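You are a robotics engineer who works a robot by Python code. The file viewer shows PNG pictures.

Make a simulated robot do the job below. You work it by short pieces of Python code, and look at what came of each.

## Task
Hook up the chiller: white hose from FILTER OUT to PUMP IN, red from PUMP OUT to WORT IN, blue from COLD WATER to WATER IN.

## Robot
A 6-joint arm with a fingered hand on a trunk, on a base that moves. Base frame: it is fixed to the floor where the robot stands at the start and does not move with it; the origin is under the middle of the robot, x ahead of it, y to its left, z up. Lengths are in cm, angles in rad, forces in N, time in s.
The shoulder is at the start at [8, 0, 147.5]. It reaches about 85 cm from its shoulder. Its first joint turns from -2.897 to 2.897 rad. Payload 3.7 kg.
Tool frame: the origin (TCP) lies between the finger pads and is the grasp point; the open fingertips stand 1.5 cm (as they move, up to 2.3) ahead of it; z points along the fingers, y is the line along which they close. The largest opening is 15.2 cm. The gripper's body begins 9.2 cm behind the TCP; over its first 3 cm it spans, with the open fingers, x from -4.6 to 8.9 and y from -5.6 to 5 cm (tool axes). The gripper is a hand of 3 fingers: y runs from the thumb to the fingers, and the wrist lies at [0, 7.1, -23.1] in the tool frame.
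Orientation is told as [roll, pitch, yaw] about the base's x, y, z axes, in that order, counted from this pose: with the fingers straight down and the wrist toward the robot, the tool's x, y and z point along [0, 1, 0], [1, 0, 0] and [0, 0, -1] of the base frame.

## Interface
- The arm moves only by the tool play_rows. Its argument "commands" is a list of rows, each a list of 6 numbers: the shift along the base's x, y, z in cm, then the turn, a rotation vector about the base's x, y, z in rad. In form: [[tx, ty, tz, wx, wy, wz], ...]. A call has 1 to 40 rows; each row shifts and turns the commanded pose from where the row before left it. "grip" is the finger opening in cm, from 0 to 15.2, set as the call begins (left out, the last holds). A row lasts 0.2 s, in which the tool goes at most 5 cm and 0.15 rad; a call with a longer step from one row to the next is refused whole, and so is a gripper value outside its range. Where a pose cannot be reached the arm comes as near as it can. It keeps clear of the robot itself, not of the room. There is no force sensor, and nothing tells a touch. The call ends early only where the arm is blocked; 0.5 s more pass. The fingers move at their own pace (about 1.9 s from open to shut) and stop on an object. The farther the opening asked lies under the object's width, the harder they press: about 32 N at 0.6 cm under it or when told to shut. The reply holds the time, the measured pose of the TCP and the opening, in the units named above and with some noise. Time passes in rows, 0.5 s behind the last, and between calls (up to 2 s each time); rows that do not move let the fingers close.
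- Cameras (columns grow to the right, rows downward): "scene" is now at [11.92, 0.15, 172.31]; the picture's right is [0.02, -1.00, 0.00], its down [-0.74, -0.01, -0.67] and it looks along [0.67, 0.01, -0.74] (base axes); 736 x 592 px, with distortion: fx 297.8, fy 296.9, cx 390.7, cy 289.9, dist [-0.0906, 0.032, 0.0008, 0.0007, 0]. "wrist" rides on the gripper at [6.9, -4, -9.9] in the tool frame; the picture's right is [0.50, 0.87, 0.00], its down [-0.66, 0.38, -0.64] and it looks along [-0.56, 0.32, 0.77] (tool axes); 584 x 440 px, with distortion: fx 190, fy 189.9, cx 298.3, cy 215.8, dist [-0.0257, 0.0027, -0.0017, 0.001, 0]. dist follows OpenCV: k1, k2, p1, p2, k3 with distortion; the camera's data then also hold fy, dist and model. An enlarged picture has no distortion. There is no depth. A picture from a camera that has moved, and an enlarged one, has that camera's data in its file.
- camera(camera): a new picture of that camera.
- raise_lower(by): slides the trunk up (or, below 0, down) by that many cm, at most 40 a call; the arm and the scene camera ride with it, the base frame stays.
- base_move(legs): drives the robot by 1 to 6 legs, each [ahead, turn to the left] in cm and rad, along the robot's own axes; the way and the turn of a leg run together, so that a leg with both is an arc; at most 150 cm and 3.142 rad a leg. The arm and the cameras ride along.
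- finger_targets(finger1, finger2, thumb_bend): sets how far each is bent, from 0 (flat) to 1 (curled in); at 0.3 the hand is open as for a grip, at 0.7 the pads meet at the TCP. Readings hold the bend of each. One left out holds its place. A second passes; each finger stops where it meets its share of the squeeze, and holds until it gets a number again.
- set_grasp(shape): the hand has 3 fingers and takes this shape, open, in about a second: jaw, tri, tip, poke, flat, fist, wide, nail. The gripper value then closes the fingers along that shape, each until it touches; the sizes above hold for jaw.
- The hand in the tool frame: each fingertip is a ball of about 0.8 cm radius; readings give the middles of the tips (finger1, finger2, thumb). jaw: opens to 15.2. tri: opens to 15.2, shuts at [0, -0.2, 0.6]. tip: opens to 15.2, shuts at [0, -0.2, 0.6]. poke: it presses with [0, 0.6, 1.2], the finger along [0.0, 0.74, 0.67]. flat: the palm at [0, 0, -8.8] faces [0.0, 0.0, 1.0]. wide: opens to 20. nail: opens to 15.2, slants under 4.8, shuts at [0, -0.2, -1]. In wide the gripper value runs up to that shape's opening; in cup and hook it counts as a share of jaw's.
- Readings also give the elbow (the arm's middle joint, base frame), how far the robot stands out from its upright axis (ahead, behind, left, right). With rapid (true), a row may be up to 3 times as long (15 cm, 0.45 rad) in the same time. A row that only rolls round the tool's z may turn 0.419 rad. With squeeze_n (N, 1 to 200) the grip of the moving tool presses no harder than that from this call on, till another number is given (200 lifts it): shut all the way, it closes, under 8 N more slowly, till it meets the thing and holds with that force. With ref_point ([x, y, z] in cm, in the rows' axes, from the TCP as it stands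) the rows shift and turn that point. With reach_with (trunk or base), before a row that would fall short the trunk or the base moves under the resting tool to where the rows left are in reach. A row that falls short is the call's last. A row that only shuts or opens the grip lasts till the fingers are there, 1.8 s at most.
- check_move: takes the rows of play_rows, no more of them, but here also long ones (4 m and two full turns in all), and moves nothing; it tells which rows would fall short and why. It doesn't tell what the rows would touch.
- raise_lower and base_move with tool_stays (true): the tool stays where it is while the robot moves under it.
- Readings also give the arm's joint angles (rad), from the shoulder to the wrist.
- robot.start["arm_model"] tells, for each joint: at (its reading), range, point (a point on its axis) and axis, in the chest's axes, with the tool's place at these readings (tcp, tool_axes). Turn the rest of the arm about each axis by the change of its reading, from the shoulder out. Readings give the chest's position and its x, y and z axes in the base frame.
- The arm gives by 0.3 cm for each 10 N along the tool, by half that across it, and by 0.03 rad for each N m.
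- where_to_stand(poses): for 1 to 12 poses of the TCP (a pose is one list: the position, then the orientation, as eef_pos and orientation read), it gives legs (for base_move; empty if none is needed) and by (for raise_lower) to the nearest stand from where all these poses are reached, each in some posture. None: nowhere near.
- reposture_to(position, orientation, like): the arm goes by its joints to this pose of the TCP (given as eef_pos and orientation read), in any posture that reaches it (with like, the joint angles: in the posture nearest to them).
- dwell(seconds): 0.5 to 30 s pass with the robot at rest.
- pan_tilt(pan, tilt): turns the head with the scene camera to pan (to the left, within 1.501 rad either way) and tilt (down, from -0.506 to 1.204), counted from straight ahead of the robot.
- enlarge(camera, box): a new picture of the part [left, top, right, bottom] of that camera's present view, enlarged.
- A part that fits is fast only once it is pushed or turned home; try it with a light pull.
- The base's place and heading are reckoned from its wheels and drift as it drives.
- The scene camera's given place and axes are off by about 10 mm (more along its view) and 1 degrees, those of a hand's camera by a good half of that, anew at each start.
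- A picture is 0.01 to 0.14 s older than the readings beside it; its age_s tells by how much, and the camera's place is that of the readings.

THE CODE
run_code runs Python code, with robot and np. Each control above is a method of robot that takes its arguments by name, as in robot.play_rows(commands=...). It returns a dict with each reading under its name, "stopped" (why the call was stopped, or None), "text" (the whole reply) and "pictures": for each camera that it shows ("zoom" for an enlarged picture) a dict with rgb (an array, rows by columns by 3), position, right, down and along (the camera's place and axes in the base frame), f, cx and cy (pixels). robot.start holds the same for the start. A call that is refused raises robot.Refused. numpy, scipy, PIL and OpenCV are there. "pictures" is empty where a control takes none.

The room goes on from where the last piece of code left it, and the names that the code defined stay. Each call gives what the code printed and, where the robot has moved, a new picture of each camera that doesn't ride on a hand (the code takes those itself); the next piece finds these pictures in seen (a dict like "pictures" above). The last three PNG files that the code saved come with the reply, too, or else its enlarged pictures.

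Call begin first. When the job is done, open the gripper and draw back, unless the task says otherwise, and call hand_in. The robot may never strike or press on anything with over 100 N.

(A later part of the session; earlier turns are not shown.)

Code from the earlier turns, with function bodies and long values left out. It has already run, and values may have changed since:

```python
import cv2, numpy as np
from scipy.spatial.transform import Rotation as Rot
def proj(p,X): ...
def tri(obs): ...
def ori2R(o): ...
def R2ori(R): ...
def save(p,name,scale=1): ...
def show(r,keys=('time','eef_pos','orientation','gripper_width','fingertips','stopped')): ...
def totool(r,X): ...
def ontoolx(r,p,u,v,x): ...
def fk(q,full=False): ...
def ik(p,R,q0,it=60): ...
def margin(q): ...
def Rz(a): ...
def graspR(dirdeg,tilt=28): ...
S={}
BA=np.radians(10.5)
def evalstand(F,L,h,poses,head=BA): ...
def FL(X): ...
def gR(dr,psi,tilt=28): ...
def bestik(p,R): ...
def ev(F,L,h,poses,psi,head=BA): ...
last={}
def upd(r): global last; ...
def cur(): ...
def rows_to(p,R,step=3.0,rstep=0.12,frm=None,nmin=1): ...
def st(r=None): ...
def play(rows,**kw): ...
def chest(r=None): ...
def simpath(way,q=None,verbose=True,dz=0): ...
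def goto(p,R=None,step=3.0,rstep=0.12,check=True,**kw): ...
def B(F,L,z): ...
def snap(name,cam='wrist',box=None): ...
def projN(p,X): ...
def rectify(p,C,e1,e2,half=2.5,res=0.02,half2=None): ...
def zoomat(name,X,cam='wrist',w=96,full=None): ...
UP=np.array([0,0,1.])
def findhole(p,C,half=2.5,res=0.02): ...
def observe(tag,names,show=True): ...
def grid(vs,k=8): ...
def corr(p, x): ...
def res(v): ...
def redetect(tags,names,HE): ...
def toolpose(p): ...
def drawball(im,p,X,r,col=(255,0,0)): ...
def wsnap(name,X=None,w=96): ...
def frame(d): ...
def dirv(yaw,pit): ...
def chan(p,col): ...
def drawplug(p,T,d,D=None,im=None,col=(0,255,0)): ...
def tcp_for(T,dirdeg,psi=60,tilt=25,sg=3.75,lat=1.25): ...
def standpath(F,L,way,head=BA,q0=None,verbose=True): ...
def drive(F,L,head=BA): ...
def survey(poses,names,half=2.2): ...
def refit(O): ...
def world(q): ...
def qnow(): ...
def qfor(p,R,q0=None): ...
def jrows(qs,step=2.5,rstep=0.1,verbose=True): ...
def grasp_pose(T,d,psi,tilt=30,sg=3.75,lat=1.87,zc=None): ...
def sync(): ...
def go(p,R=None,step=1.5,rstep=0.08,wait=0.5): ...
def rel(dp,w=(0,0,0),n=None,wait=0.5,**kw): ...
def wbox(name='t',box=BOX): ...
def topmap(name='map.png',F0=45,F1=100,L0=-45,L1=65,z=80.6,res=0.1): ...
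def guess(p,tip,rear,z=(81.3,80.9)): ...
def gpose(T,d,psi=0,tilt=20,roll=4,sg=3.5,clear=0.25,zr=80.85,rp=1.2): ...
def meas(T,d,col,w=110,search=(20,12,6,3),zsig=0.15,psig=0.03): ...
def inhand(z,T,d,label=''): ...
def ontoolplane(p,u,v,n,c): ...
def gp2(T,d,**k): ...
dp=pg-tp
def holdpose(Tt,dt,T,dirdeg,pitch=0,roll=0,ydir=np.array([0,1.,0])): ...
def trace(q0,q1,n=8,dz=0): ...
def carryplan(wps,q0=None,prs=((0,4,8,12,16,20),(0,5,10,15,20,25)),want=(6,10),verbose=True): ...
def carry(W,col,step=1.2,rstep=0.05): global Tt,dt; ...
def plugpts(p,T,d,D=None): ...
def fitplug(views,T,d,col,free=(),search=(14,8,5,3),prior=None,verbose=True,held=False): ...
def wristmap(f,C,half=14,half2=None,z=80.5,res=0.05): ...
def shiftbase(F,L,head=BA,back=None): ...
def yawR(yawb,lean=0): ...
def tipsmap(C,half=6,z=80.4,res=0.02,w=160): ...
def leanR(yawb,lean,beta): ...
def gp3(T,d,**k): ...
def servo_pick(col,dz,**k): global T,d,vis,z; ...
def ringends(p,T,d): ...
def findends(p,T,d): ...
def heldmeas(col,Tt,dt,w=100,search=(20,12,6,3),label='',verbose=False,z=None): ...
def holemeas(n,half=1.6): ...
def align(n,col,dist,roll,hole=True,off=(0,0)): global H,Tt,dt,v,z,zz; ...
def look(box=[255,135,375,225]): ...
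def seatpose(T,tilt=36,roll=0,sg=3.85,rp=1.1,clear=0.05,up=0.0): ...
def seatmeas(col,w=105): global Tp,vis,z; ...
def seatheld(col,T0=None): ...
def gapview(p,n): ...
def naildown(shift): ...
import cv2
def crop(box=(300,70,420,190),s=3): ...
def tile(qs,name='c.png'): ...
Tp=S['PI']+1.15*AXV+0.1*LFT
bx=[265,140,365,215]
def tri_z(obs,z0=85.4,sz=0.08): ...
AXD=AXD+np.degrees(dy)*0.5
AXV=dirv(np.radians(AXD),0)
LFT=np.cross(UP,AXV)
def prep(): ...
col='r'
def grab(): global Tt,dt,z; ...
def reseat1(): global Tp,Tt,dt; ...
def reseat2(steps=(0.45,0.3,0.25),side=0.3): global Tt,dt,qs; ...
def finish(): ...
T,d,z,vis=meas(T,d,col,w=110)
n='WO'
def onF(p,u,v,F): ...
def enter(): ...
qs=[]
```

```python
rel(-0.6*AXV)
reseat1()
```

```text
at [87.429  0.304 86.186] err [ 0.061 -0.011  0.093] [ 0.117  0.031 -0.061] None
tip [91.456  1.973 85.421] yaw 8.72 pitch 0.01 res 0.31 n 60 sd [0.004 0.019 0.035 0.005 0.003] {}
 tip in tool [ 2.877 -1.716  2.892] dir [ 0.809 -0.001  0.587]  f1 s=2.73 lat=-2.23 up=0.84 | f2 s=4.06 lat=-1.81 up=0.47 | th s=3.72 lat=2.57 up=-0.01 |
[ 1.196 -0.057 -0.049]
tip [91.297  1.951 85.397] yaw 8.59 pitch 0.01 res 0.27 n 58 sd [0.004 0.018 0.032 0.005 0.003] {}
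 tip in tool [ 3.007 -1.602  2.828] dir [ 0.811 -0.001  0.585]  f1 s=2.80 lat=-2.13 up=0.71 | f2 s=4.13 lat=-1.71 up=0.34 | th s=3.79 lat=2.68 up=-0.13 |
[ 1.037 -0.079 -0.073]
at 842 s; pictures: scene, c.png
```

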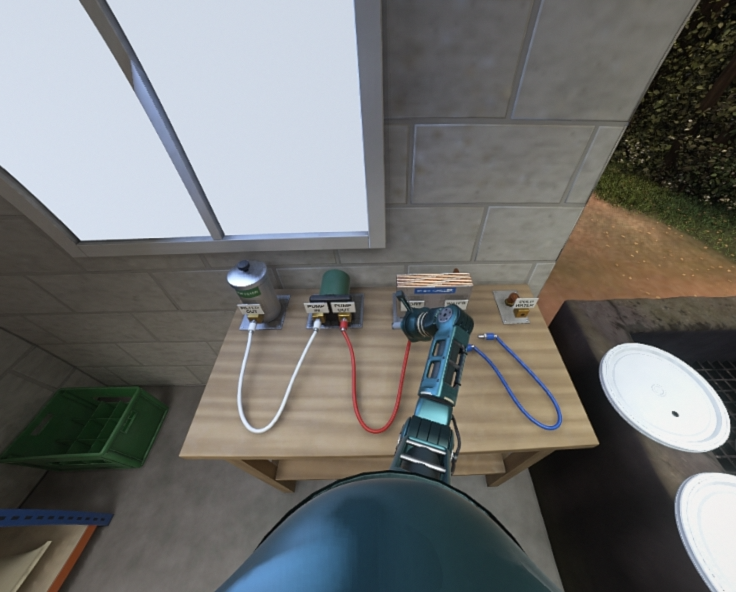

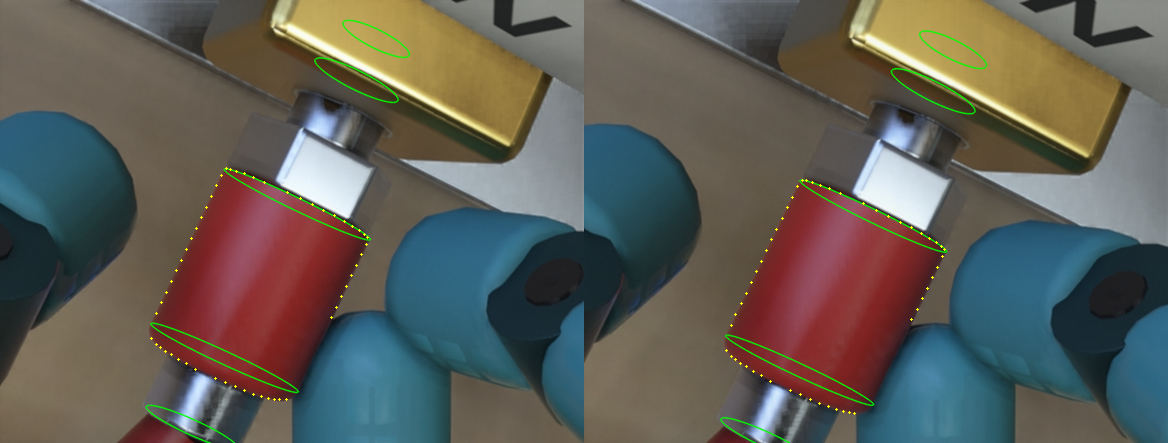

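```python
print(last['fingertips'])
rel(-0.3*LFT)
upd(robot.finger_targets(finger1=0.66,finger2=0.66));upd(robot.finger_targets(finger1=0.695,finger2=0.695));print(last['fingertips'])
upd(robot.finger_targets(finger1=0.705,finger2=0.705));print(last['fingertips'])
seatmeas(col)
ps,Rs=seatpose(Tp,roll=4,clear=0.05,rp=0.95,sg=3.6);tp,R=z['tool']
rel(ps-tp)
seatmeas(col);print(FL(Tp-S[n]));save(vis,'v.png')
```

```text
[[1.07, 0.57, 0.73], [-0.21, 0.13, 0.23], [-0.04, -4.28, 0.57]]
[[0.93, 0.45, 0.62], [-0.89, 0.44, 0.55], [-0.04, -4.28, 0.57]]
[[0.83, 0.35, 0.66], [-0.83, 0.35, 0.71], [-0.04, -4.28, 0.57]]
tip [91.368  2.012 85.343] yaw 8.58 pitch -0.0 res 0.47 n 65 sd [0.004 0.02  0.035 0.005 0.003] {}
 tip in tool [ 2.927 -1.841  2.772] dir [ 0.81  -0.003  0.586]  f1 s=2.94 lat=-2.14 up=0.63 | f2 s=4.26 lat=-2.21 up=-0.38 | th s=3.69 lat=2.45 up=-0.12 |
tip [91.404  1.953 85.367] yaw 8.62 pitch 0.02 res 0.17 n 53 sd [0.003 0.017 0.031 0.004 0.003] {}
 tip in tool [ 3.02  -1.453  2.704] dir [ 0.811 -0.002  0.586]  f1 s=2.98 lat=-1.77 up=0.50 | f2 s=4.29 lat=-1.83 up=-0.51 | th s=3.72 lat=2.82 up=-0.26 |
[ 1.144 -0.077 -0.103]
at 847 s; pictures: scene, v.png
```

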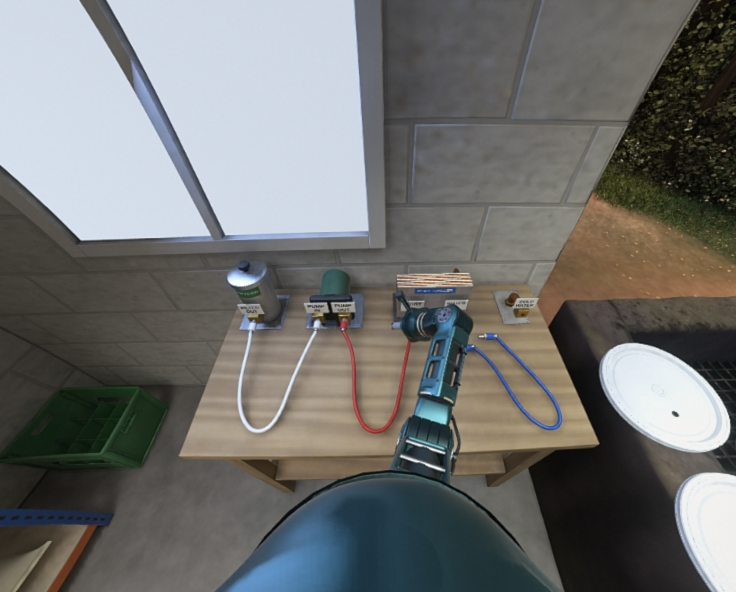

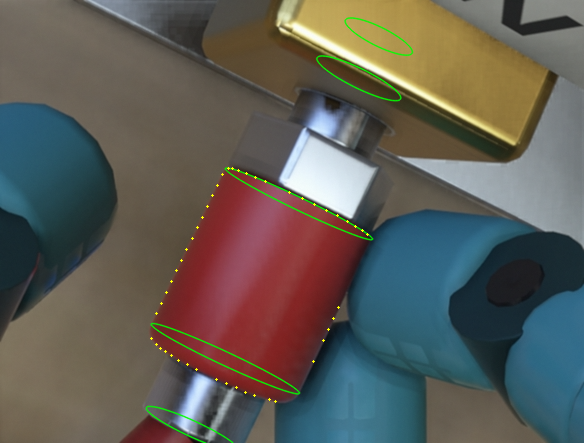

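```python
rel([0,0,0.1])
reseat2(steps=(0.45,0.35,0.3),side=0.25)
```

```text
tip in tool [ 3.02  -1.453  2.704] dir [ 0.811 -0.002  0.586]  f1 s=2.98 lat=-1.77 up=0.50 | f2 s=4.29 lat=-1.83 up=-0.51 | th s=3.72 lat=2.82 up=-0.26 |
tip [91.228  2.306 85.425] eef [87.342  0.929 85.96 ] [[1.01, 0.6, 0.66], [-0.8, 0.59, 0.83], [-0.11, -2.38, 0.98]] None
tip [91.473  2.348 85.49 ] eef [87.444  1.042 85.95 ] [[1.01, 0.6, 0.66], [-1.03, 0.55, 0.56], [0.01, -2.39, 0.79]] None
tip [91.595  2.306 85.483] eef [87.493  1.033 85.96 ] [[0.9, 0.49, 0.71], [-1.03, 0.55, 0.56], [0.01, -2.39, 0.79]] None
tip [91.484  2.336 85.31 ] eef [87.581  0.793 85.97 ] [[0.9, 0.49, 0.71], [-1.03, 0.55, 0.56], [0.01, -2.39, 0.79]] None
at 853 s; pictures: scene, c.png
```

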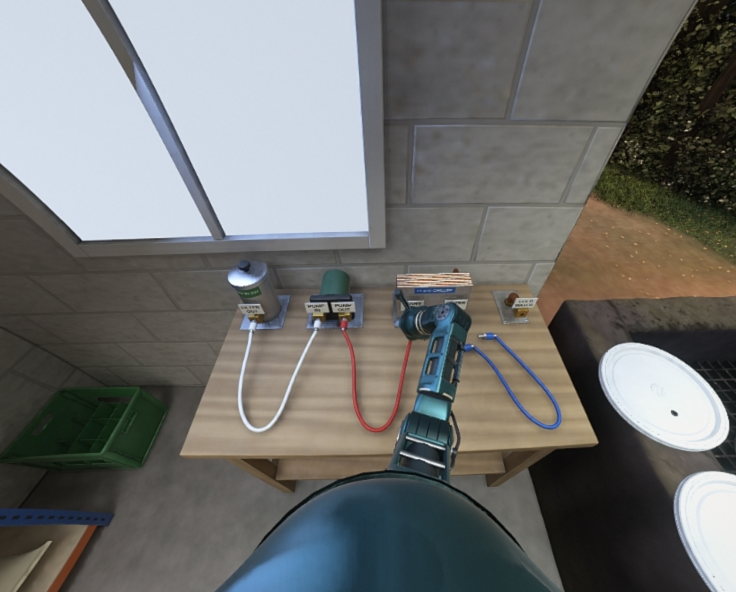

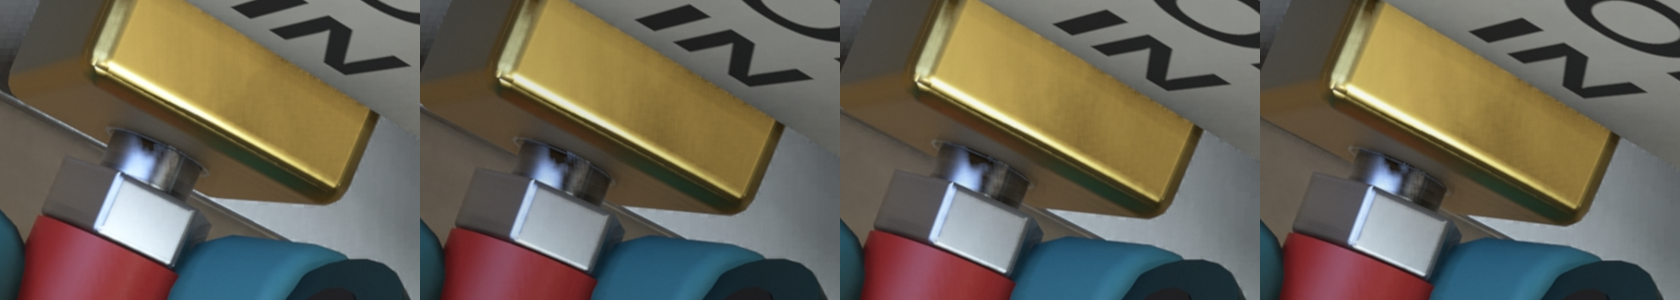

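```python
qs=[qs[-1]]
rel(0.2*AXV);qs.append(look(bx))
rel(-0.85*AXV);qs.append(look(bx))
tile([cv2.resize(np.ascontiguousarray(q['rgb'][150:380,90:400]),None,fx=1.8,fy=1.8,interpolation=cv2.INTER_CUBIC) for q in qs])
rel(-0.25*AXV)
finish()
```

```text
tip [92.023  2.288 85.471] eef [88.069  0.794 85.98 ] [[0.9, 0.49, 0.71], [-1.03, 0.55, 0.56], [0.01, -2.39, 0.79]] None
tip [91.797  2.316 85.349] eef [87.798  0.976 85.88 ] [[1.14, 0.58, 0.63], [-0.93, 0.46, 0.88], [-0.1, -2.24, 1.07]] None
tip [241.103   1.873  85.367] yaw 10.45 pitch 0.02 res 0.25 n 26 sd [170.266  31.398   0.1     0.009   0.003] {}
 tip in tool [124.233  -1.324  90.498] dir [0.81  0.    0.586]  f1 s=152.72 lat=-1.77 up=0.71 | f2 s=153.96 lat=-1.73 up=-0.21 | th s=153.36 lat=2.97 up=-0.13 |
depth [150.843  -0.157  -0.103]
at 861 s; pictures: scene, c.png, v.png
```

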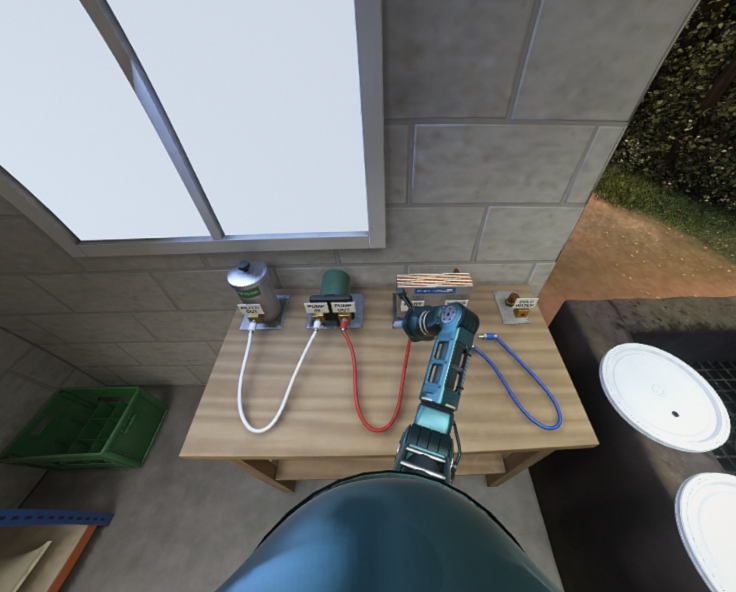

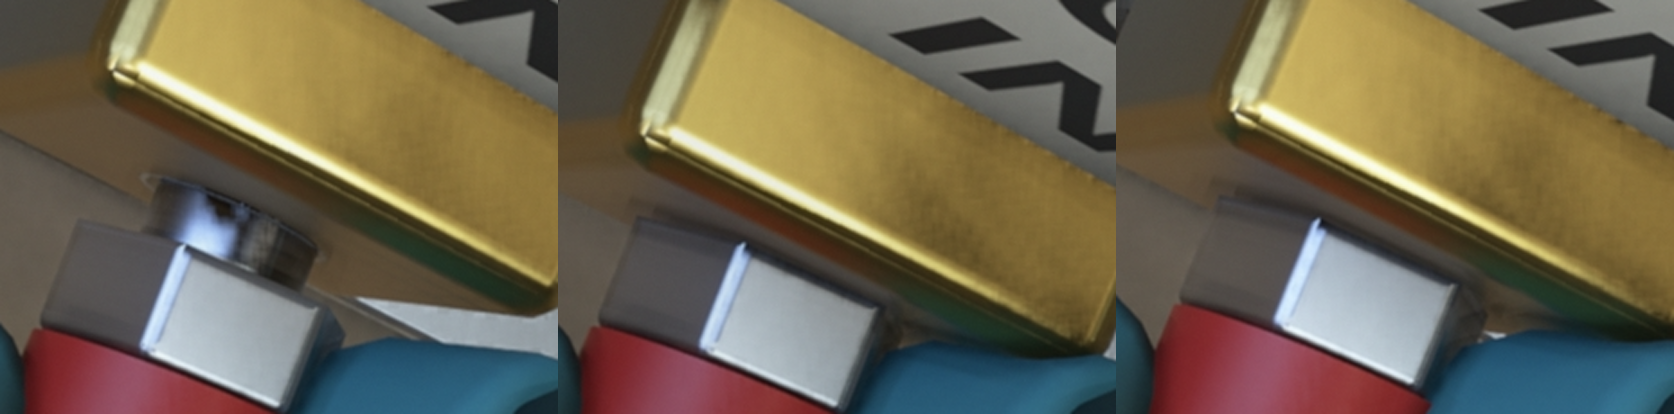

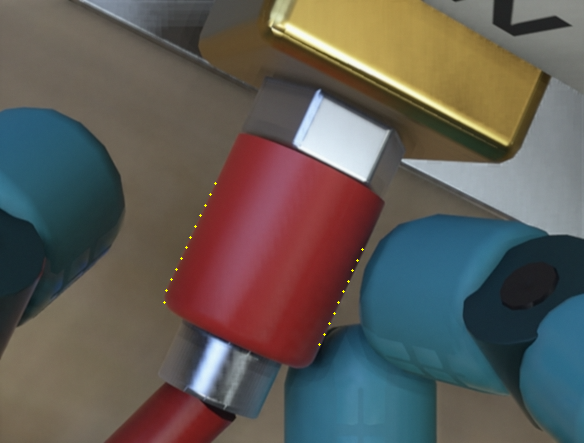

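```python
tp,R=sync();print(FL(tp))
for dz in (0,-4,4):
    print(dz)
    W=[(B(78,2,93),gR(10.5,0,36))]
    for n_ in ('FO','PI','PO'):
        ps,Rs=seatpose(S[n_]+1.2*AXV,roll=4,clear=0.3,rp=0.95,sg=3.6)
        W+=[(ps-4*AXV+[0,0,6],Rs),(ps+1.5*AXV,Rs),(ps-4*AXV+[0,0,6],Rs)]
    simpath(W,dz=dz)
```

```text
[85.523  0.29  88.817]
0
   [76.3 16.2 93. ] [ 0.398  0.254  0.     1.898  0.909 -1.788  1.298] minmargin 0.22 sing 1.66 True
   [73.2 63.3 91.9] [-0.743  0.696  0.     1.106  0.185 -0.975  2.   ] minmargin 0.27 sing 0.98 True
   [78.6 64.3 85.9] [-0.677  1.171  0.    -0.143  0.617 -0.255  1.467] minmargin -0.18 sing 0.25 False
   [73.2 63.3 91.9] [-0.743  1.446  0.    -0.636  1.731 -0.155  0.372] minmargin -0.67 sing 0.15 True
   [76.8 43.5 92. ] [-0.362  1.595  0.    -1.216  2.25  -0.561 -0.505] minmargin -1.25 sing 0.21 True
   [82.2 44.5 86. ] [-0.321  1.365  0.    -0.779  1.876 -0.478 -0.118] minmargin -1.12 sing 0.48 True
   [76.8 43.5 92. ] [-0.362  1.595  0.    -1.216  2.25  -0.561 -0.505] minmargin -1.25 sing 0.5 True
   [78.2 35.7 92. ] [-0.166  1.608  0.    -1.304  2.1   -0.657 -0.548] minmargin -1.34 sing 0.6 True
   [83.6 36.7 86. ] [-0.148  1.39   0.    -0.88   1.812 -0.585 -0.214] minmargin -1.21 sing 0.59 True
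   [78.2 35.7 92. ] [-0.166  1.608  0.    -1.304  2.1   -0.657 -0.548] minmargin -1.34 sing 0.61 True
-4
   [76.3 16.2 93. ] [ 0.398  0.312  0.     1.982  0.939 -1.874  1.415] minmargin 0.13 sing 1.67 True
   [73.2 63.3 91.9] [-0.743  0.72   0.     1.213  0.171 -1.104  2.027] minmargin 0.17 sing 1.1 True
   [78.6 64.3 85.9] [-0.677  0.92   0.     0.576  0.318 -0.694  1.811] minmargin 0.54 sing 0.69 True
   [73.2 63.3 91.9] [-0.743  0.72   0.     1.213  0.171 -1.104  2.027] minmargin 0.83 sing 0.87 True
   [76.8 43.5 92. ] [-0.362  0.422  0.     1.772  0.43  -1.451  1.772] minmargin 0.56 sing 1.17 True
   [82.2 44.5 86. ] [-0.321  0.51   0.     1.376  0.492 -1.191  1.598] minmargin 0.64 sing 1.19 True
   [76.8 43.5 92. ] [-0.362  0.422  0.     1.772  0.43  -1.451  1.772] minmargin 0.56 sing 1.28 True
   [78.2 35.7 92. ] [-0.166  0.372  0.     1.859  0.555 -1.558  1.652] minmargin 0.45 sing 1.49 True
   [83.6 36.7 86. ] [-0.148  0.456  0.     1.471  0.589 -1.31   1.473] minmargin 0.53 sing 1.31 True
   [78.2 35.7 92. ] [-0.166  0.372  0.     1.859  0.555 -1.558  1.652] minmargin 0.45 sing 1.39 True
4
   [76.3 16.2 93. ] [ 0.398  0.211  0.     1.798  0.889 -1.699  1.184] minmargin 0.31 sing 1.63 True
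   [73.2 63.3 91.9] [-0.743  0.692  0.     0.962  0.208 -0.83   1.963] minmargin 0.36 sing 0.83 True
   [78.6 64.3 85.9] [-0.677  1.     0.     0.122  0.379 -0.319  1.721] minmargin 0.09 sing 0.32 False
   [73.2 63.3 91.9] [-0.743  1.32   0.    -0.492  1.615 -0.153  0.489] minmargin -0.53 sing 0.15 False
   [76.8 43.5 92. ] [-0.362  1.48   0.    -1.112  2.263 -0.568 -0.521] minmargin -1.15 sing 0.21 True
   [82.2 44.5 86. ] [-0.321  1.236  0.    -0.618  1.817 -0.469 -0.051] minmargin -1.0 sing 0.47 True
   [76.8 43.5 92. ] [-0.362  1.48   0.    -1.112  2.263 -0.568 -0.521] minmargin -1.15 sing 0.5 True
   [78.2 35.7 92. ] [-0.166  1.493  0.    -1.201  2.114 -0.663 -0.565] minmargin -1.24 sing 0.6 True
   [83.6 36.7 86. ] [-0.148  1.265  0.    -0.73   1.775 -0.58  -0.17 ] minmargin -1.1 sing 0.58 True
   [78.2 35.7 92. ] [-0.166  1.493  0.    -1.201  2.114 -0.663 -0.565] minmargin -1.24 sing 0.6 True
at 861 s; pictures: none, as the robot has not moved
```

```python
go(B(80,8,94),gR(10.5,0,36),step=2)
r=upd(robot.raise_lower(by=-5,tool_stays=True));st();print(chest()[0])
upd(robot.finger_targets(finger1=0.66,finger2=0.66));upd(robot.finger_targets(finger1=0.695,finger2=0.695));upd(robot.finger_targets(finger1=0.705,finger2=0.705));print(last['fingertips'])
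n='FO';col='w'
Tp=S[n]+1.2*AXV
ps,Rs=seatpose(Tp,roll=4,clear=0.35,rp=0.95,sg=3.6)
simpath([(ps-5*AXV+[0,0,7],Rs),(ps-1*AXV+[0,0,3.5],Rs),(ps+1.5*AXV,Rs)])
go(ps-5*AXV+[0,0,7],Rs,step=2.5)
go(ps-1*AXV+[0,0,3.5],Rs)
z=wsnap('m',Tp-2.6*AXV,120);save(z,'v.png');print(last['elbow'])
```

```text
at [79.882  8.119 94.179] err [-0.118  0.119  0.179] [-0.028  0.066 -0.137] None
t 864.7 pos [77.21, 22.28, 94.25] ori [0.629, 0.0, -1.391] q [0.22, 0.346, 0.0, 2.03, 0.855, -1.82, 1.564] stopped None
[ 21.59  13.79 127.27]
[[0.72, 0.34, 0.68], [-0.82, 0.48, 0.64], [-0.01, -4.32, 0.6]]
   [72.2 63.  92.9] [-0.755  0.716  0.     1.304  0.155 -1.187  2.055] minmargin 0.22 sing 1.19 True
   [76.2 63.8 89.4] [-0.705  0.798  0.     1.002  0.218 -0.981  1.956] minmargin 0.92 sing 0.98 True
   [78.6 64.2 85.9] [-0.676  0.907  0.     0.646  0.299 -0.748  1.837] minmargin 0.61 sing 0.75 True
at [82.414 48.692 92.72 ] err [-0.094 -0.114 -0.203] [0.064 0.017 0.134] None
at [86.479 48.782 89.566] err [-0.03  -0.03   0.143] [0.117 0.052 0.123] None
[47.0, 35.55, 106.17]
at 874 s; pictures: scene, v.png
```

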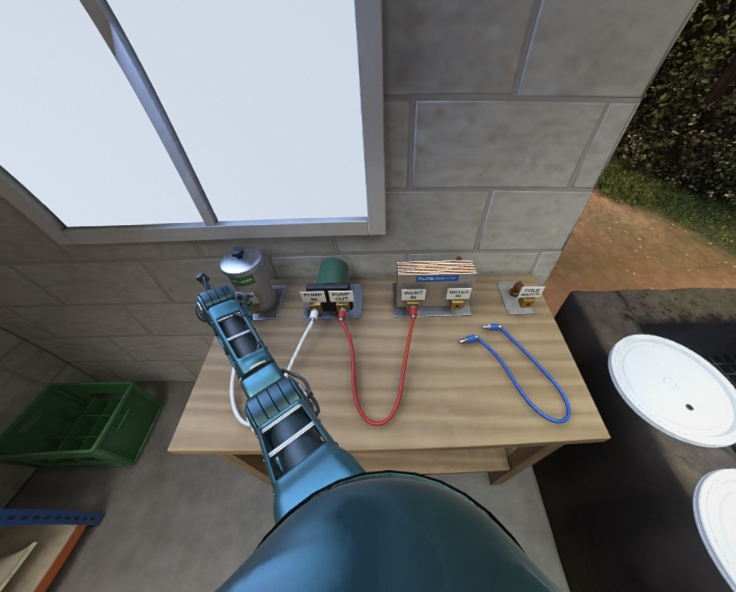

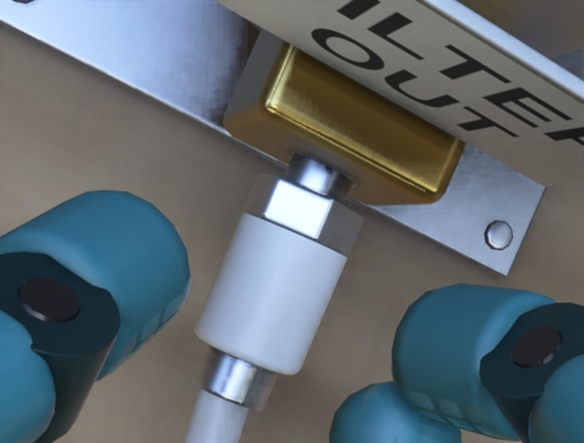

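```python
def seatdown():
    global Tp
    seatmeas(col,w=115);print(FL(Tp-S[n]));v0=vis
    assert np.linalg.norm(Tp-S[n]-1.15*AXV)<0.7
    ps,Rs=seatpose(Tp,roll=4,clear=0.35,rp=0.9,sg=3.65);tp,R=z['tool']
    rel(ps-tp+[0,0,1.2],Rot.from_matrix(Rs@R.T).as_rotvec())
    seatmeas(col);print(FL(Tp-S[n]))
    assert np.linalg.norm(Tp-S[n]-1.15*AXV)<0.7
    ps,Rs=seatpose(Tp,roll=4,clear=0.15,rp=0.9,sg=3.65);tp,R=z['tool']
    rel(ps-tp+[0,0,0.05])
    seatmeas(col);print(FL(Tp-S[n]))
    tile([v0,vis])
seatdown()
```

```text
tip [91.851 50.35  85.105] yaw 11.25 pitch 0.0 res 0.16 n 33 sd [0.018 0.036 0.076 0.008 0.003] {}
 tip in tool [ 1.803 -1.847  6.675] dir [0.809 0.002 0.587]  f1 s=4.39 lat=-1.91 up=4.36 | f2 s=5.66 lat=-2.11 up=3.50 | th s=5.04 lat=2.72 up=3.68 |
[ 1.581 -0.153 -0.198]
tip [91.844 50.499 84.998] yaw 10.65 pitch -0.01 res 0.26 n 28 sd [0.012 0.03  0.076 0.005 0.003] {}
 tip in tool [ 2.188 -1.802  3.761] dir [0.809 0.002 0.588]  f1 s=3.00 lat=-2.02 up=1.79 | f2 s=4.26 lat=-2.23 up=0.93 | th s=3.64 lat=2.60 up=1.07 |
[ 1.573 -0.003 -0.304]
tip [91.953 50.499 85.066] yaw 13.17 pitch 0.0 res 0.43 n 26 sd [0.013 0.034 0.071 0.008 0.003] {}
 tip in tool [ 3.082 -1.711  2.855] dir [0.809 0.001 0.588]  f1 s=3.19 lat=-2.02 up=0.53 | f2 s=4.46 lat=-2.23 up=-0.33 | th s=3.83 lat=2.60 up=-0.20 |
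[ 1.683 -0.004 -0.236]
at 877 s; pictures: scene, c.png
```

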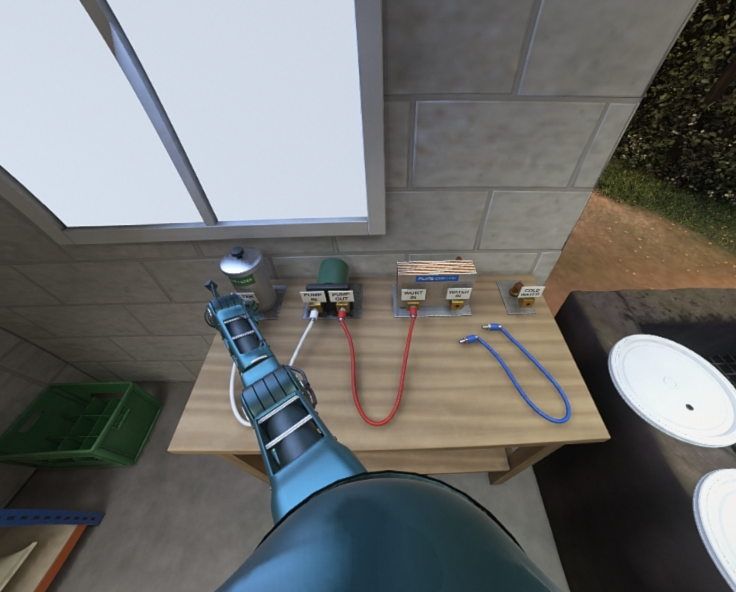

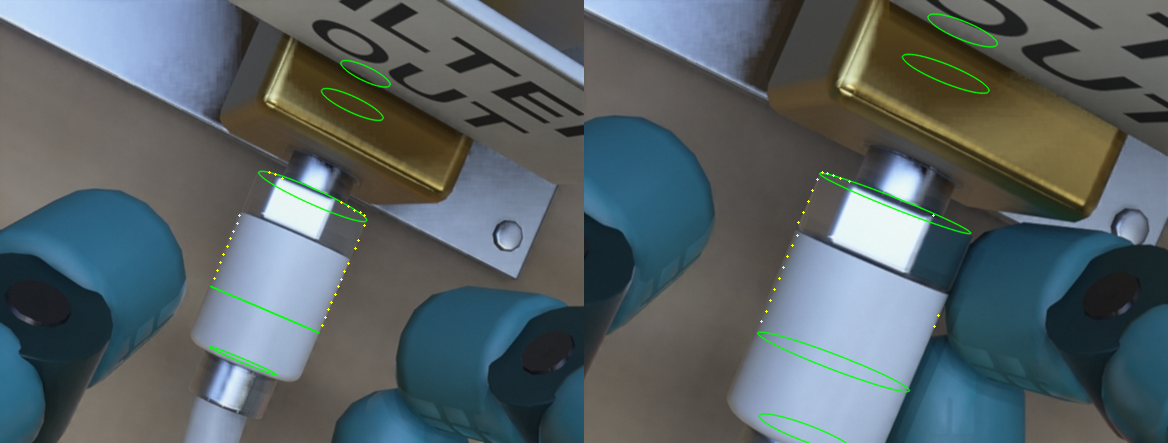

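```python
Tp=Tp-0.8*AXV+[0,0,0.2]
seatmeas(col,w=115);print(FL(Tp-S[n]));v0=vis
ps,Rs=seatpose(Tp,roll=4,clear=0.15,rp=0.9,sg=3.65);tp,R=z['tool']
print(FL(ps-tp))
rel(ps-tp+[0,0,0.05])
seatmeas(col);print(FL(Tp-S[n]))
tile([v0,vis])
```

```text
tip [91.117 50.441 85.271] yaw 11.8 pitch -0.0 res 0.41 n 45 sd [0.007 0.028 0.049 0.006 0.003] {}
 tip in tool [ 2.523 -1.639  2.202] dir [0.809 0.001 0.588]  f1 s=2.35 lat=-1.96 up=0.33 | f2 s=3.62 lat=-2.17 up=-0.53 | th s=2.99 lat=2.65 up=-0.40 |
[ 0.846 -0.062 -0.031]
[-0.681  0.102  0.182]
tip [91.103 50.513 85.342] yaw 11.56 pitch -0.02 res 0.27 n 34 sd [0.005 0.023 0.057 0.006 0.003] {}
 tip in tool [ 2.906 -1.525  2.664] dir [0.809 0.001 0.587]  f1 s=2.83 lat=-1.81 up=0.54 | f2 s=4.20 lat=-2.05 up=-0.40 | th s=3.58 lat=2.78 up=-0.25 |
[0.832 0.011 0.04 ]
at 878 s; pictures: scene, c.png
```

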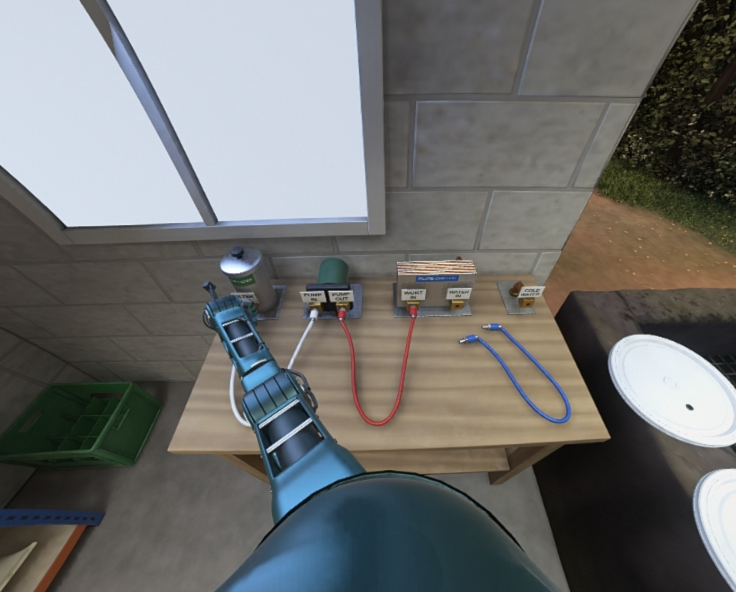

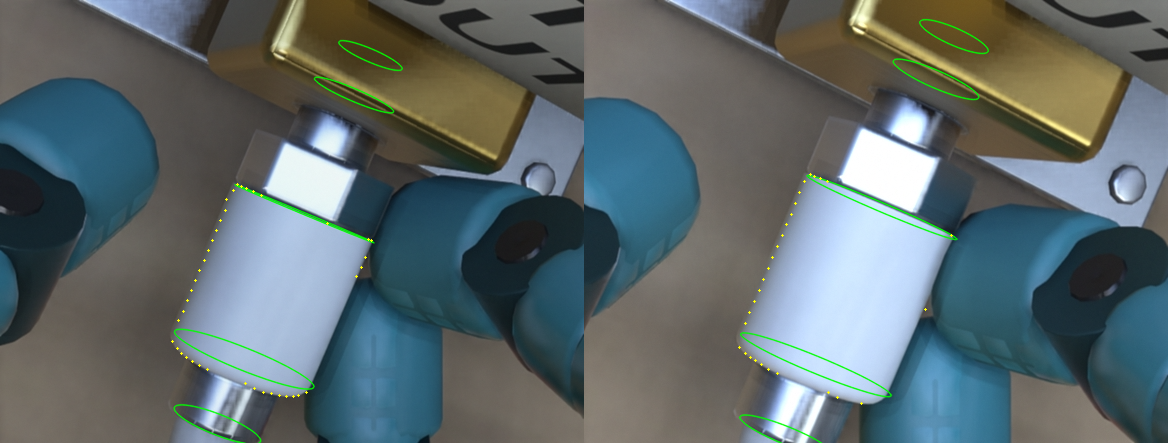

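```python
Tt,dt=inhand(z,Tp,AXV)
rel(0.3*LFT-0.1*AXV)
upd(robot.finger_targets(thumb_bend=0.66))
qs=[look(bx)]
cmdF=0
def push(s_,dn=0.25):
    global cmdF
    rel(s_*(AXV-dn*UP));cmdF+=s_;qs.append(look(bx));print('   commanded',round(cmdF,2))
push(0.3,0);push(0.35);push(0.3)
tile([q['rgb'][100:400,80:500] for q in qs])
```

```text
tip in tool [ 2.906 -1.525  2.664] dir [0.809 0.001 0.587]  f1 s=2.83 lat=-1.81 up=0.54 | f2 s=4.20 lat=-2.05 up=-0.40 | th s=3.58 lat=2.78 up=-0.25 |
tip [90.989 50.849 85.297] eef [86.983 49.314 85.91 ] [[0.98, 0.46, 0.6], [-0.88, 0.51, 0.66], [0.01, -2.61, 0.94]] None
tip [90.796 50.872 85.437] eef [87.097 49.324 85.92 ] [[0.87, 0.49, 0.79], [-0.88, 0.46, 0.92], [0.11, -2.52, 1.1]] None
   commanded 0.3
tip [91.085 50.796 85.164] eef [87.266 49.303 85.87 ] [[0.9, 0.51, 0.52], [-0.94, 0.62, 0.58], [0.05, -2.35, 0.85]] None
   commanded 0.65
tip [91.123 50.795 85.131] eef [87.307 49.305 85.84 ] [[0.9, 0.51, 0.52], [-0.94, 0.62, 0.58], [0.05, -2.35, 0.85]] None
   commanded 0.95
at 884 s; pictures: scene, c.png
```

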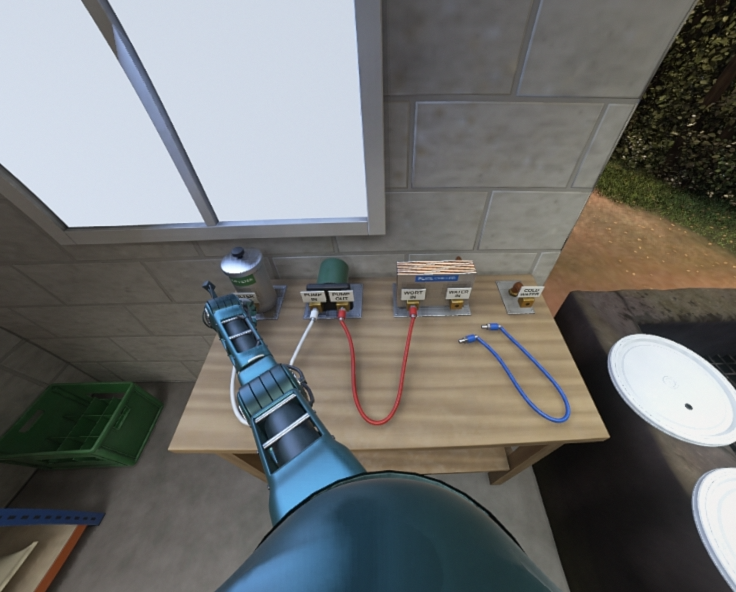

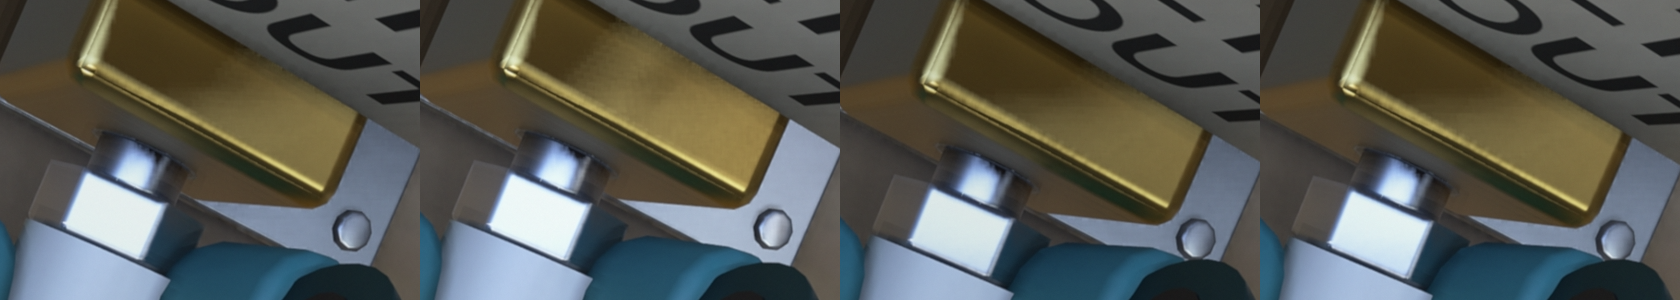

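```python
qs=[]
push(0.25)
rel(0.12*LFT);qs.append(look(bx))
rel(0.12*UP);qs.append(look(bx))
rel(-0.24*LFT);qs.append(look(bx))
tile([q['rgb'][100:400,80:500] for q in qs])
```

```text
tip [91.21  50.874 85.233] eef [87.355 49.235 85.76 ] [[0.9, 0.51, 0.52], [-0.94, 0.62, 0.58], [0.05, -2.35, 0.85]] None
   commanded 1.2
tip [91.215 50.883 85.227] eef [87.349 49.257 85.75 ] [[0.9, 0.51, 0.52], [-0.94, 0.62, 0.58], [0.05, -2.35, 0.85]] None
tip [91.408 50.882 85.283] eef [87.53  49.244 85.83 ] [[0.88, 0.57, 0.74], [-0.78, 0.47, 0.76], [-0.01, -2.31, 0.89]] None
tip [91.57  50.859 85.263] eef [87.62  49.237 85.82 ] [[0.94, 0.45, 0.68], [-1.04, 0.47, 0.67], [0.03, -2.41, 0.83]] None
at 888 s; pictures: scene, c.png
```

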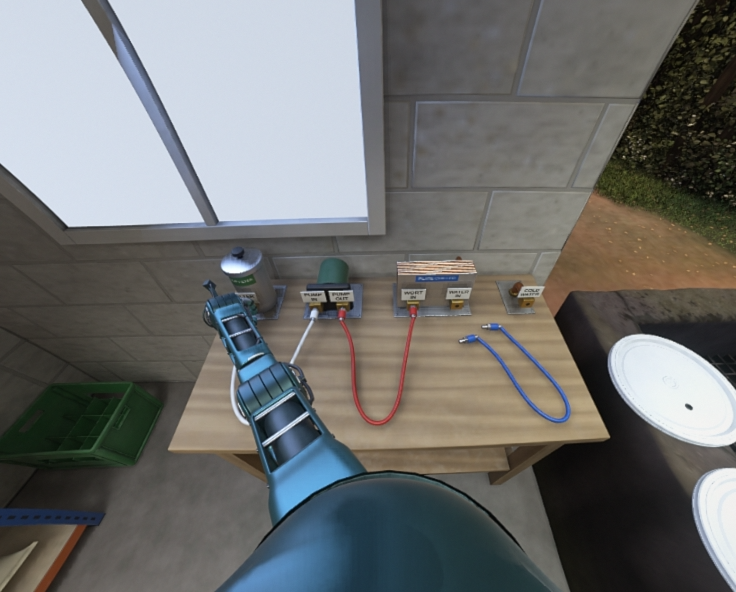

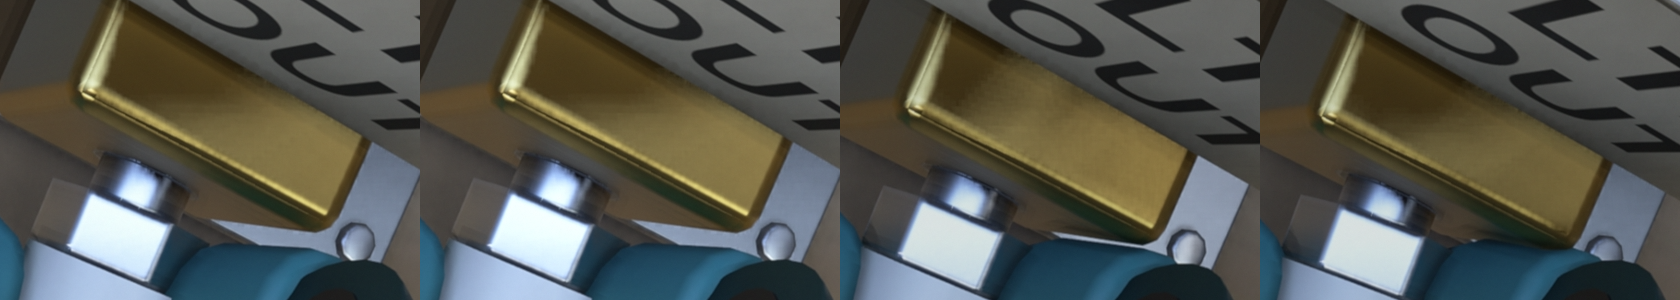

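```python
rel(-0.6*AXV+0.1*LFT)
upd(robot.finger_targets(thumb_bend=0.52))
rel(-0.5*LFT-0.5*AXV)
def evenpair():
    upd(robot.finger_targets(finger1=0.66,finger2=0.66));upd(robot.finger_targets(finger1=0.695,finger2=0.695));upd(robot.finger_targets(finger1=0.705,finger2=0.705));print(last['fingertips'])
evenpair()
Tp=Tp+0.1*AXV
seatmeas(col);print(FL(Tp-S[n]));v0=vis
ps,Rs=seatpose(Tp,roll=4,clear=0.15,rp=0.9,sg=3.85);tp,R=z['tool']
print(FL(ps-tp))
rel(ps-tp+[0,0,0.1])
seatmeas(col);print(FL(Tp-S[n]))
tile([v0,vis])
```

```text
[[0.71, 0.5, 0.69], [-0.77, 0.39, 0.67], [0.01, -4.22, 0.57]]
tip [91.178 50.506 85.15 ] yaw 11.58 pitch 0.04 res 0.41 n 53 sd [0.005 0.024 0.036 0.008 0.004] {}
 tip in tool [ 3.057 -1.708  2.787] dir [0.81  0.003 0.586]  f1 s=3.12 lat=-2.19 up=0.49 | f2 s=4.34 lat=-2.14 up=-0.37 | th s=3.78 lat=2.50 up=-0.18 |
[ 0.908  0.003 -0.152]
[-0.109  0.168  0.015]
tip [91.177 50.375 85.333] yaw 11.1 pitch -0.03 res 0.42 n 37 sd [0.005 0.023 0.047 0.006 0.003] {}
 tip in tool [ 3.104 -1.54   2.884] dir [0.808 0.002 0.589]  f1 s=3.22 lat=-2.01 up=0.52 | f2 s=4.43 lat=-1.97 up=-0.34 | th s=3.87 lat=2.67 up=-0.16 |
[ 0.907 -0.128  0.031]
at 896 s; pictures: scene, c.png
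```

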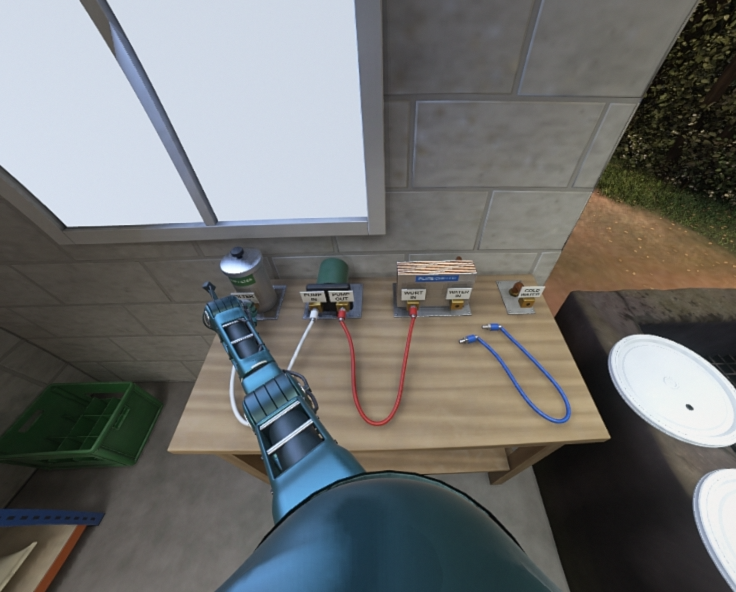

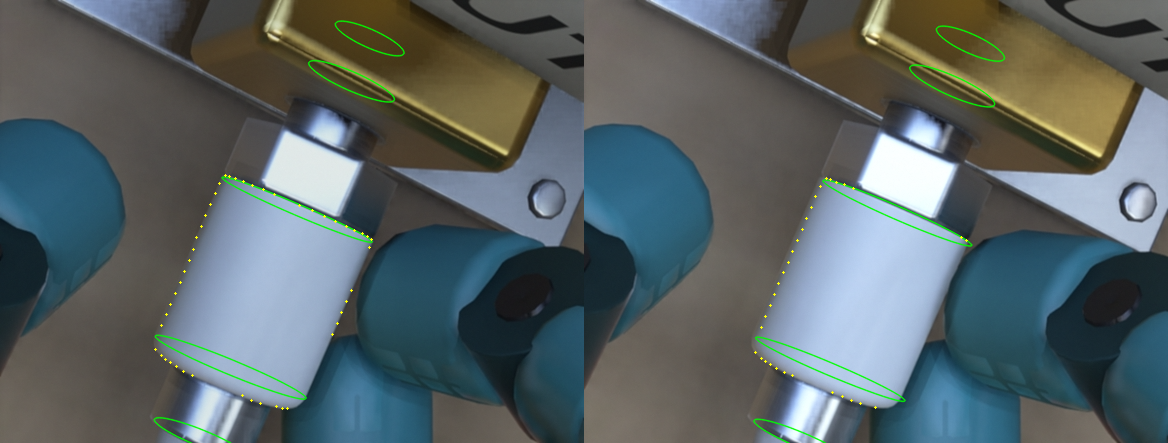

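```python
Tt,dt=inhand(z,Tp,AXV)
rel(0.35*LFT)
upd(robot.finger_targets(thumb_bend=0.7))
qs=[look(bx)];cmdF=0
push(0.6,0);push(0.45,0);push(0.35,0)
tile([q['rgb'][100:400,80:500] for q in qs])
```

```text
tip in tool [ 3.104 -1.54   2.884] dir [0.808 0.002 0.589]  f1 s=3.22 lat=-2.01 up=0.52 | f2 s=4.43 lat=-1.97 up=-0.34 | th s=3.87 lat=2.67 up=-0.16 |
tip [90.952 51.055 85.345] eef [86.971 49.357 86.   ] [[0.93, 0.46, 0.62], [-0.93, 0.47, 0.65], [-0.03, -2.43, 1.19]] None
tip [91.139 50.904 85.371] eef [87.071 49.349 86.01 ] [[0.83, 0.44, 0.67], [-0.91, 0.56, 0.79], [-0.03, -2.43, 1.19]] None
   commanded 0.6
tip [91.235 50.879 85.18 ] eef [87.123 49.299 85.95 ] [[0.69, 0.35, 0.71], [-0.8, 0.58, 0.7], [-0.03, -2.43, 1.19]] None
   commanded 1.05
tip [91.639 50.917 85.196] eef [87.46  49.419 85.9  ] [[0.95, 0.53, 0.64], [-0.87, 0.52, 0.69], [-0.03, -2.47, 1.18]] None
   commanded 1.4
at 901 s; pictures: scene, c.png
```

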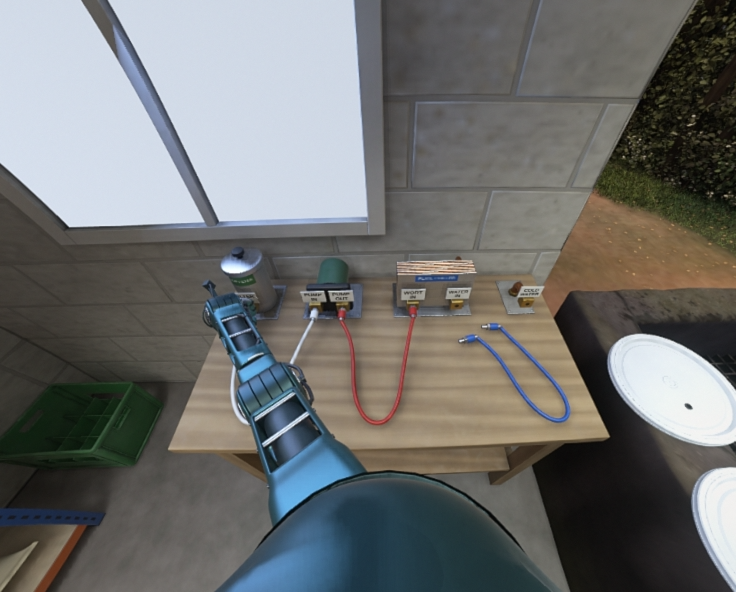

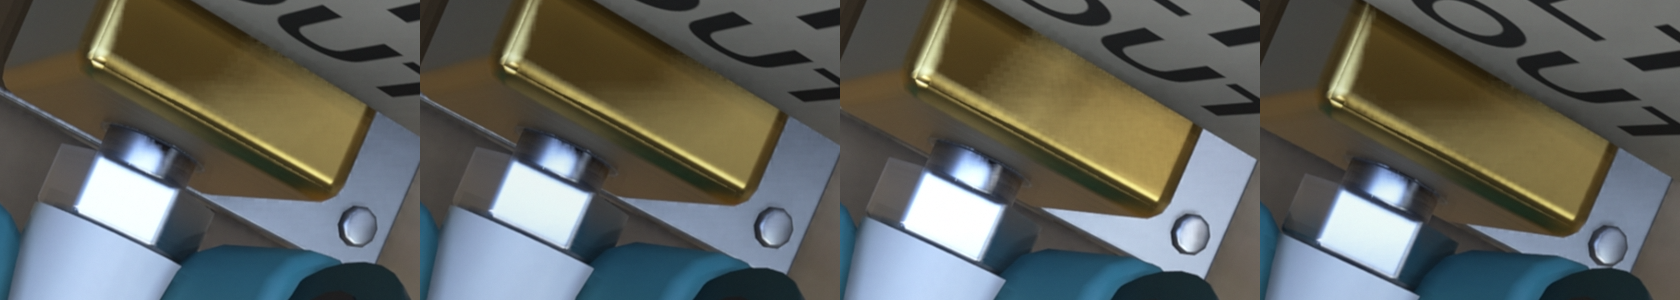

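```python
rel(-0.85*AXV)
upd(robot.finger_targets(thumb_bend=0.52))
rel(-0.5*LFT-0.4*AXV)
seatmeas(col);print(FL(Tp-S[n]));v0=vis
rel([0,0,2.5]-1.0*AXV)
upd(robot.finger_targets(finger1=0.66,finger2=0.5));upd(robot.finger_targets(finger1=0.70));print(last['fingertips'],last['bend'])
def shoulderpose(Tp,s=5.5,clear=0.15,lean=25,psi=15,up=0.0):
    R=yawR(-90-psi+(AXD-np.degrees(BA)),lean)
    f1=np.array(last['fingertips'][0]);tht=np.array([0,-2.2,0.85])
    u=R@(tht-f1);u-=AXV*(u@AXV);u/=np.linalg.norm(u)
    return Tp-s*AXV+up*UP-u*(1.42+clear)-R@f1,R,u
ps,Rs,u=shoulderpose(Tp);print(FL(ps),FL(u))
print('thumb',FL(ps+Rs@np.array([0,-2.2,0.85])-Tp),'f2',FL(ps+Rs@np.array(last['fingertips'][1])),'cam',FL(ps+Rs@np.array([6.9,-4,-9.9])))
simpath([(ps+[0,0,3],Rs),(ps,Rs),(ps+2*AXV,Rs)])
save(v0,'v.png')
```

```text
tip [91.18  50.362 85.241] yaw 11.35 pitch 0.05 res 0.63 n 49 sd [0.006 0.024 0.041 0.008 0.004] {}
 tip in tool [ 2.847 -1.811  2.739] dir [ 0.807 -0.003  0.59 ]  f1 s=3.66 lat=-1.98 up=0.65 | f2 s=4.38 lat=-2.40 up=-0.41 | th s=3.55 lat=2.50 up=-0.17 |
[ 0.909 -0.14  -0.061]
[[0.67, 0.46, 0.55], [-4.08, 2.3, 0.64], [-0.01, -4.31, 0.62]] [0.7, 0.5, 0.52]
[84.97  49.409 85.662] [-0.001  0.996 -0.093]
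thumb [-5.337  1.172 -0.11 ] f2 [81.131 48.237 83.165] cam [87.762 51.497 97.887]
   [74.5 64.1 88.7] [-0.692  0.808  0.     0.985  0.242 -0.927  2.287] minmargin 0.71 sing 0.93 True
   [74.5 64.1 85.7] [-0.692  0.803  0.     0.881  0.265 -0.821  2.252] minmargin 0.75 sing 0.82 True
   [76.5 64.4 85.7] [-0.669  0.89   0.     0.702  0.315 -0.739  2.184] minmargin 0.67 sing 0.74 True
at 909 s; pictures: scene, v.png
```

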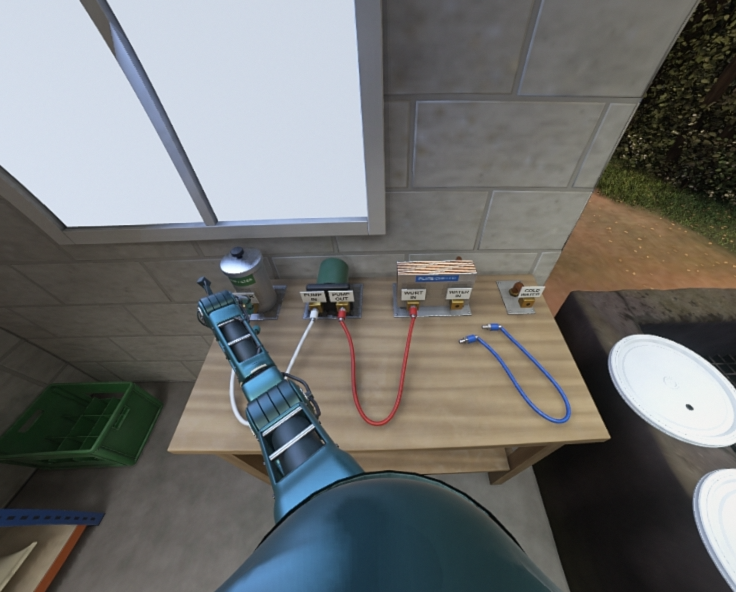

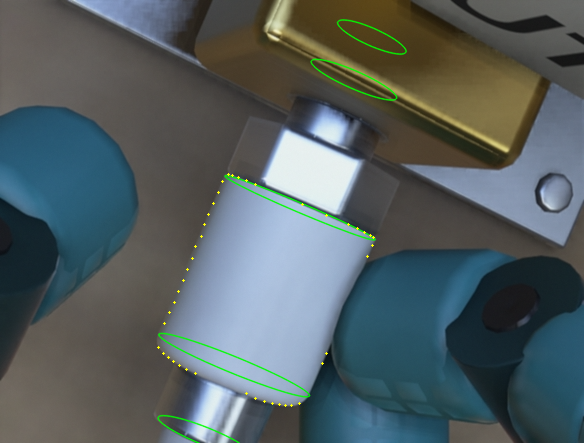

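```python
def plugfree(w=110,zs=0.1,ps_=0.02):
    "fit with nearly free direction"
    global Tp,dp,z,vis
    z=wsnap('m',Tp-3.2*AXV,w);T0=Tp.copy()
    Tp,dp,D,vis=fitplug([z],Tp,AXV,col,search=(20,12,6,3),prior=lambda T_,d_:np.r_[(d_-AXV)/ps_,(T_[2]-S[n][2])/zs]);vis=vis[0]
    inhand(z,Tp,dp)
ps,Rs,u=shoulderpose(Tp,s=5.8,clear=0.35)
go(ps+[0,0,2.2],Rs,step=0.8,rstep=0.05)
plugfree();v0=vis
def axisT(s=5.3):
    "tip position of an AXV-parallel line through the plug's rear"
    return Tp-s*dp+s*AXV
ps,Rs,u=shoulderpose(axisT(),s=5.8,clear=0.35);tp,R=z['tool']
print(FL(ps-tp))
rel(ps-tp+[0,0,0.0])
plugfree()
tile([v0,vis])
```

```text
at [84.665 49.07  87.914] err [-0.005 -0.139  0.033] [-0.047 -0.108  0.047] None
tip [91.087 50.447 85.291] yaw 11.82 pitch 1.1 res 0.26 n 63 sd [0.008 0.017 0.062 0.005 0.01 ] {}
 tip in tool [ 4.191 -2.539  5.099] dir [ 0.877 -0.257  0.407]  f1 s=5.71 lat=-1.86 up=2.46 | f2 s=10.31 lat=-2.32 up=0.32 | th s=5.05 lat=2.91 up=2.62 |
[-0.086  0.109 -2.285]
tip [91.142 50.542 85.289] yaw 11.95 pitch 1.3 res 0.28 n 59 sd [0.007 0.016 0.058 0.004 0.011] {}
 tip in tool [ 5.37  -2.755  3.127] dir [ 0.877 -0.257  0.405]  f1 s=5.99 lat=-1.76 up=0.18 | f2 s=10.60 lat=-2.21 up=-1.96 | th s=5.34 lat=3.01 up=0.35 |
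at 913 s; pictures: scene, c.png
```

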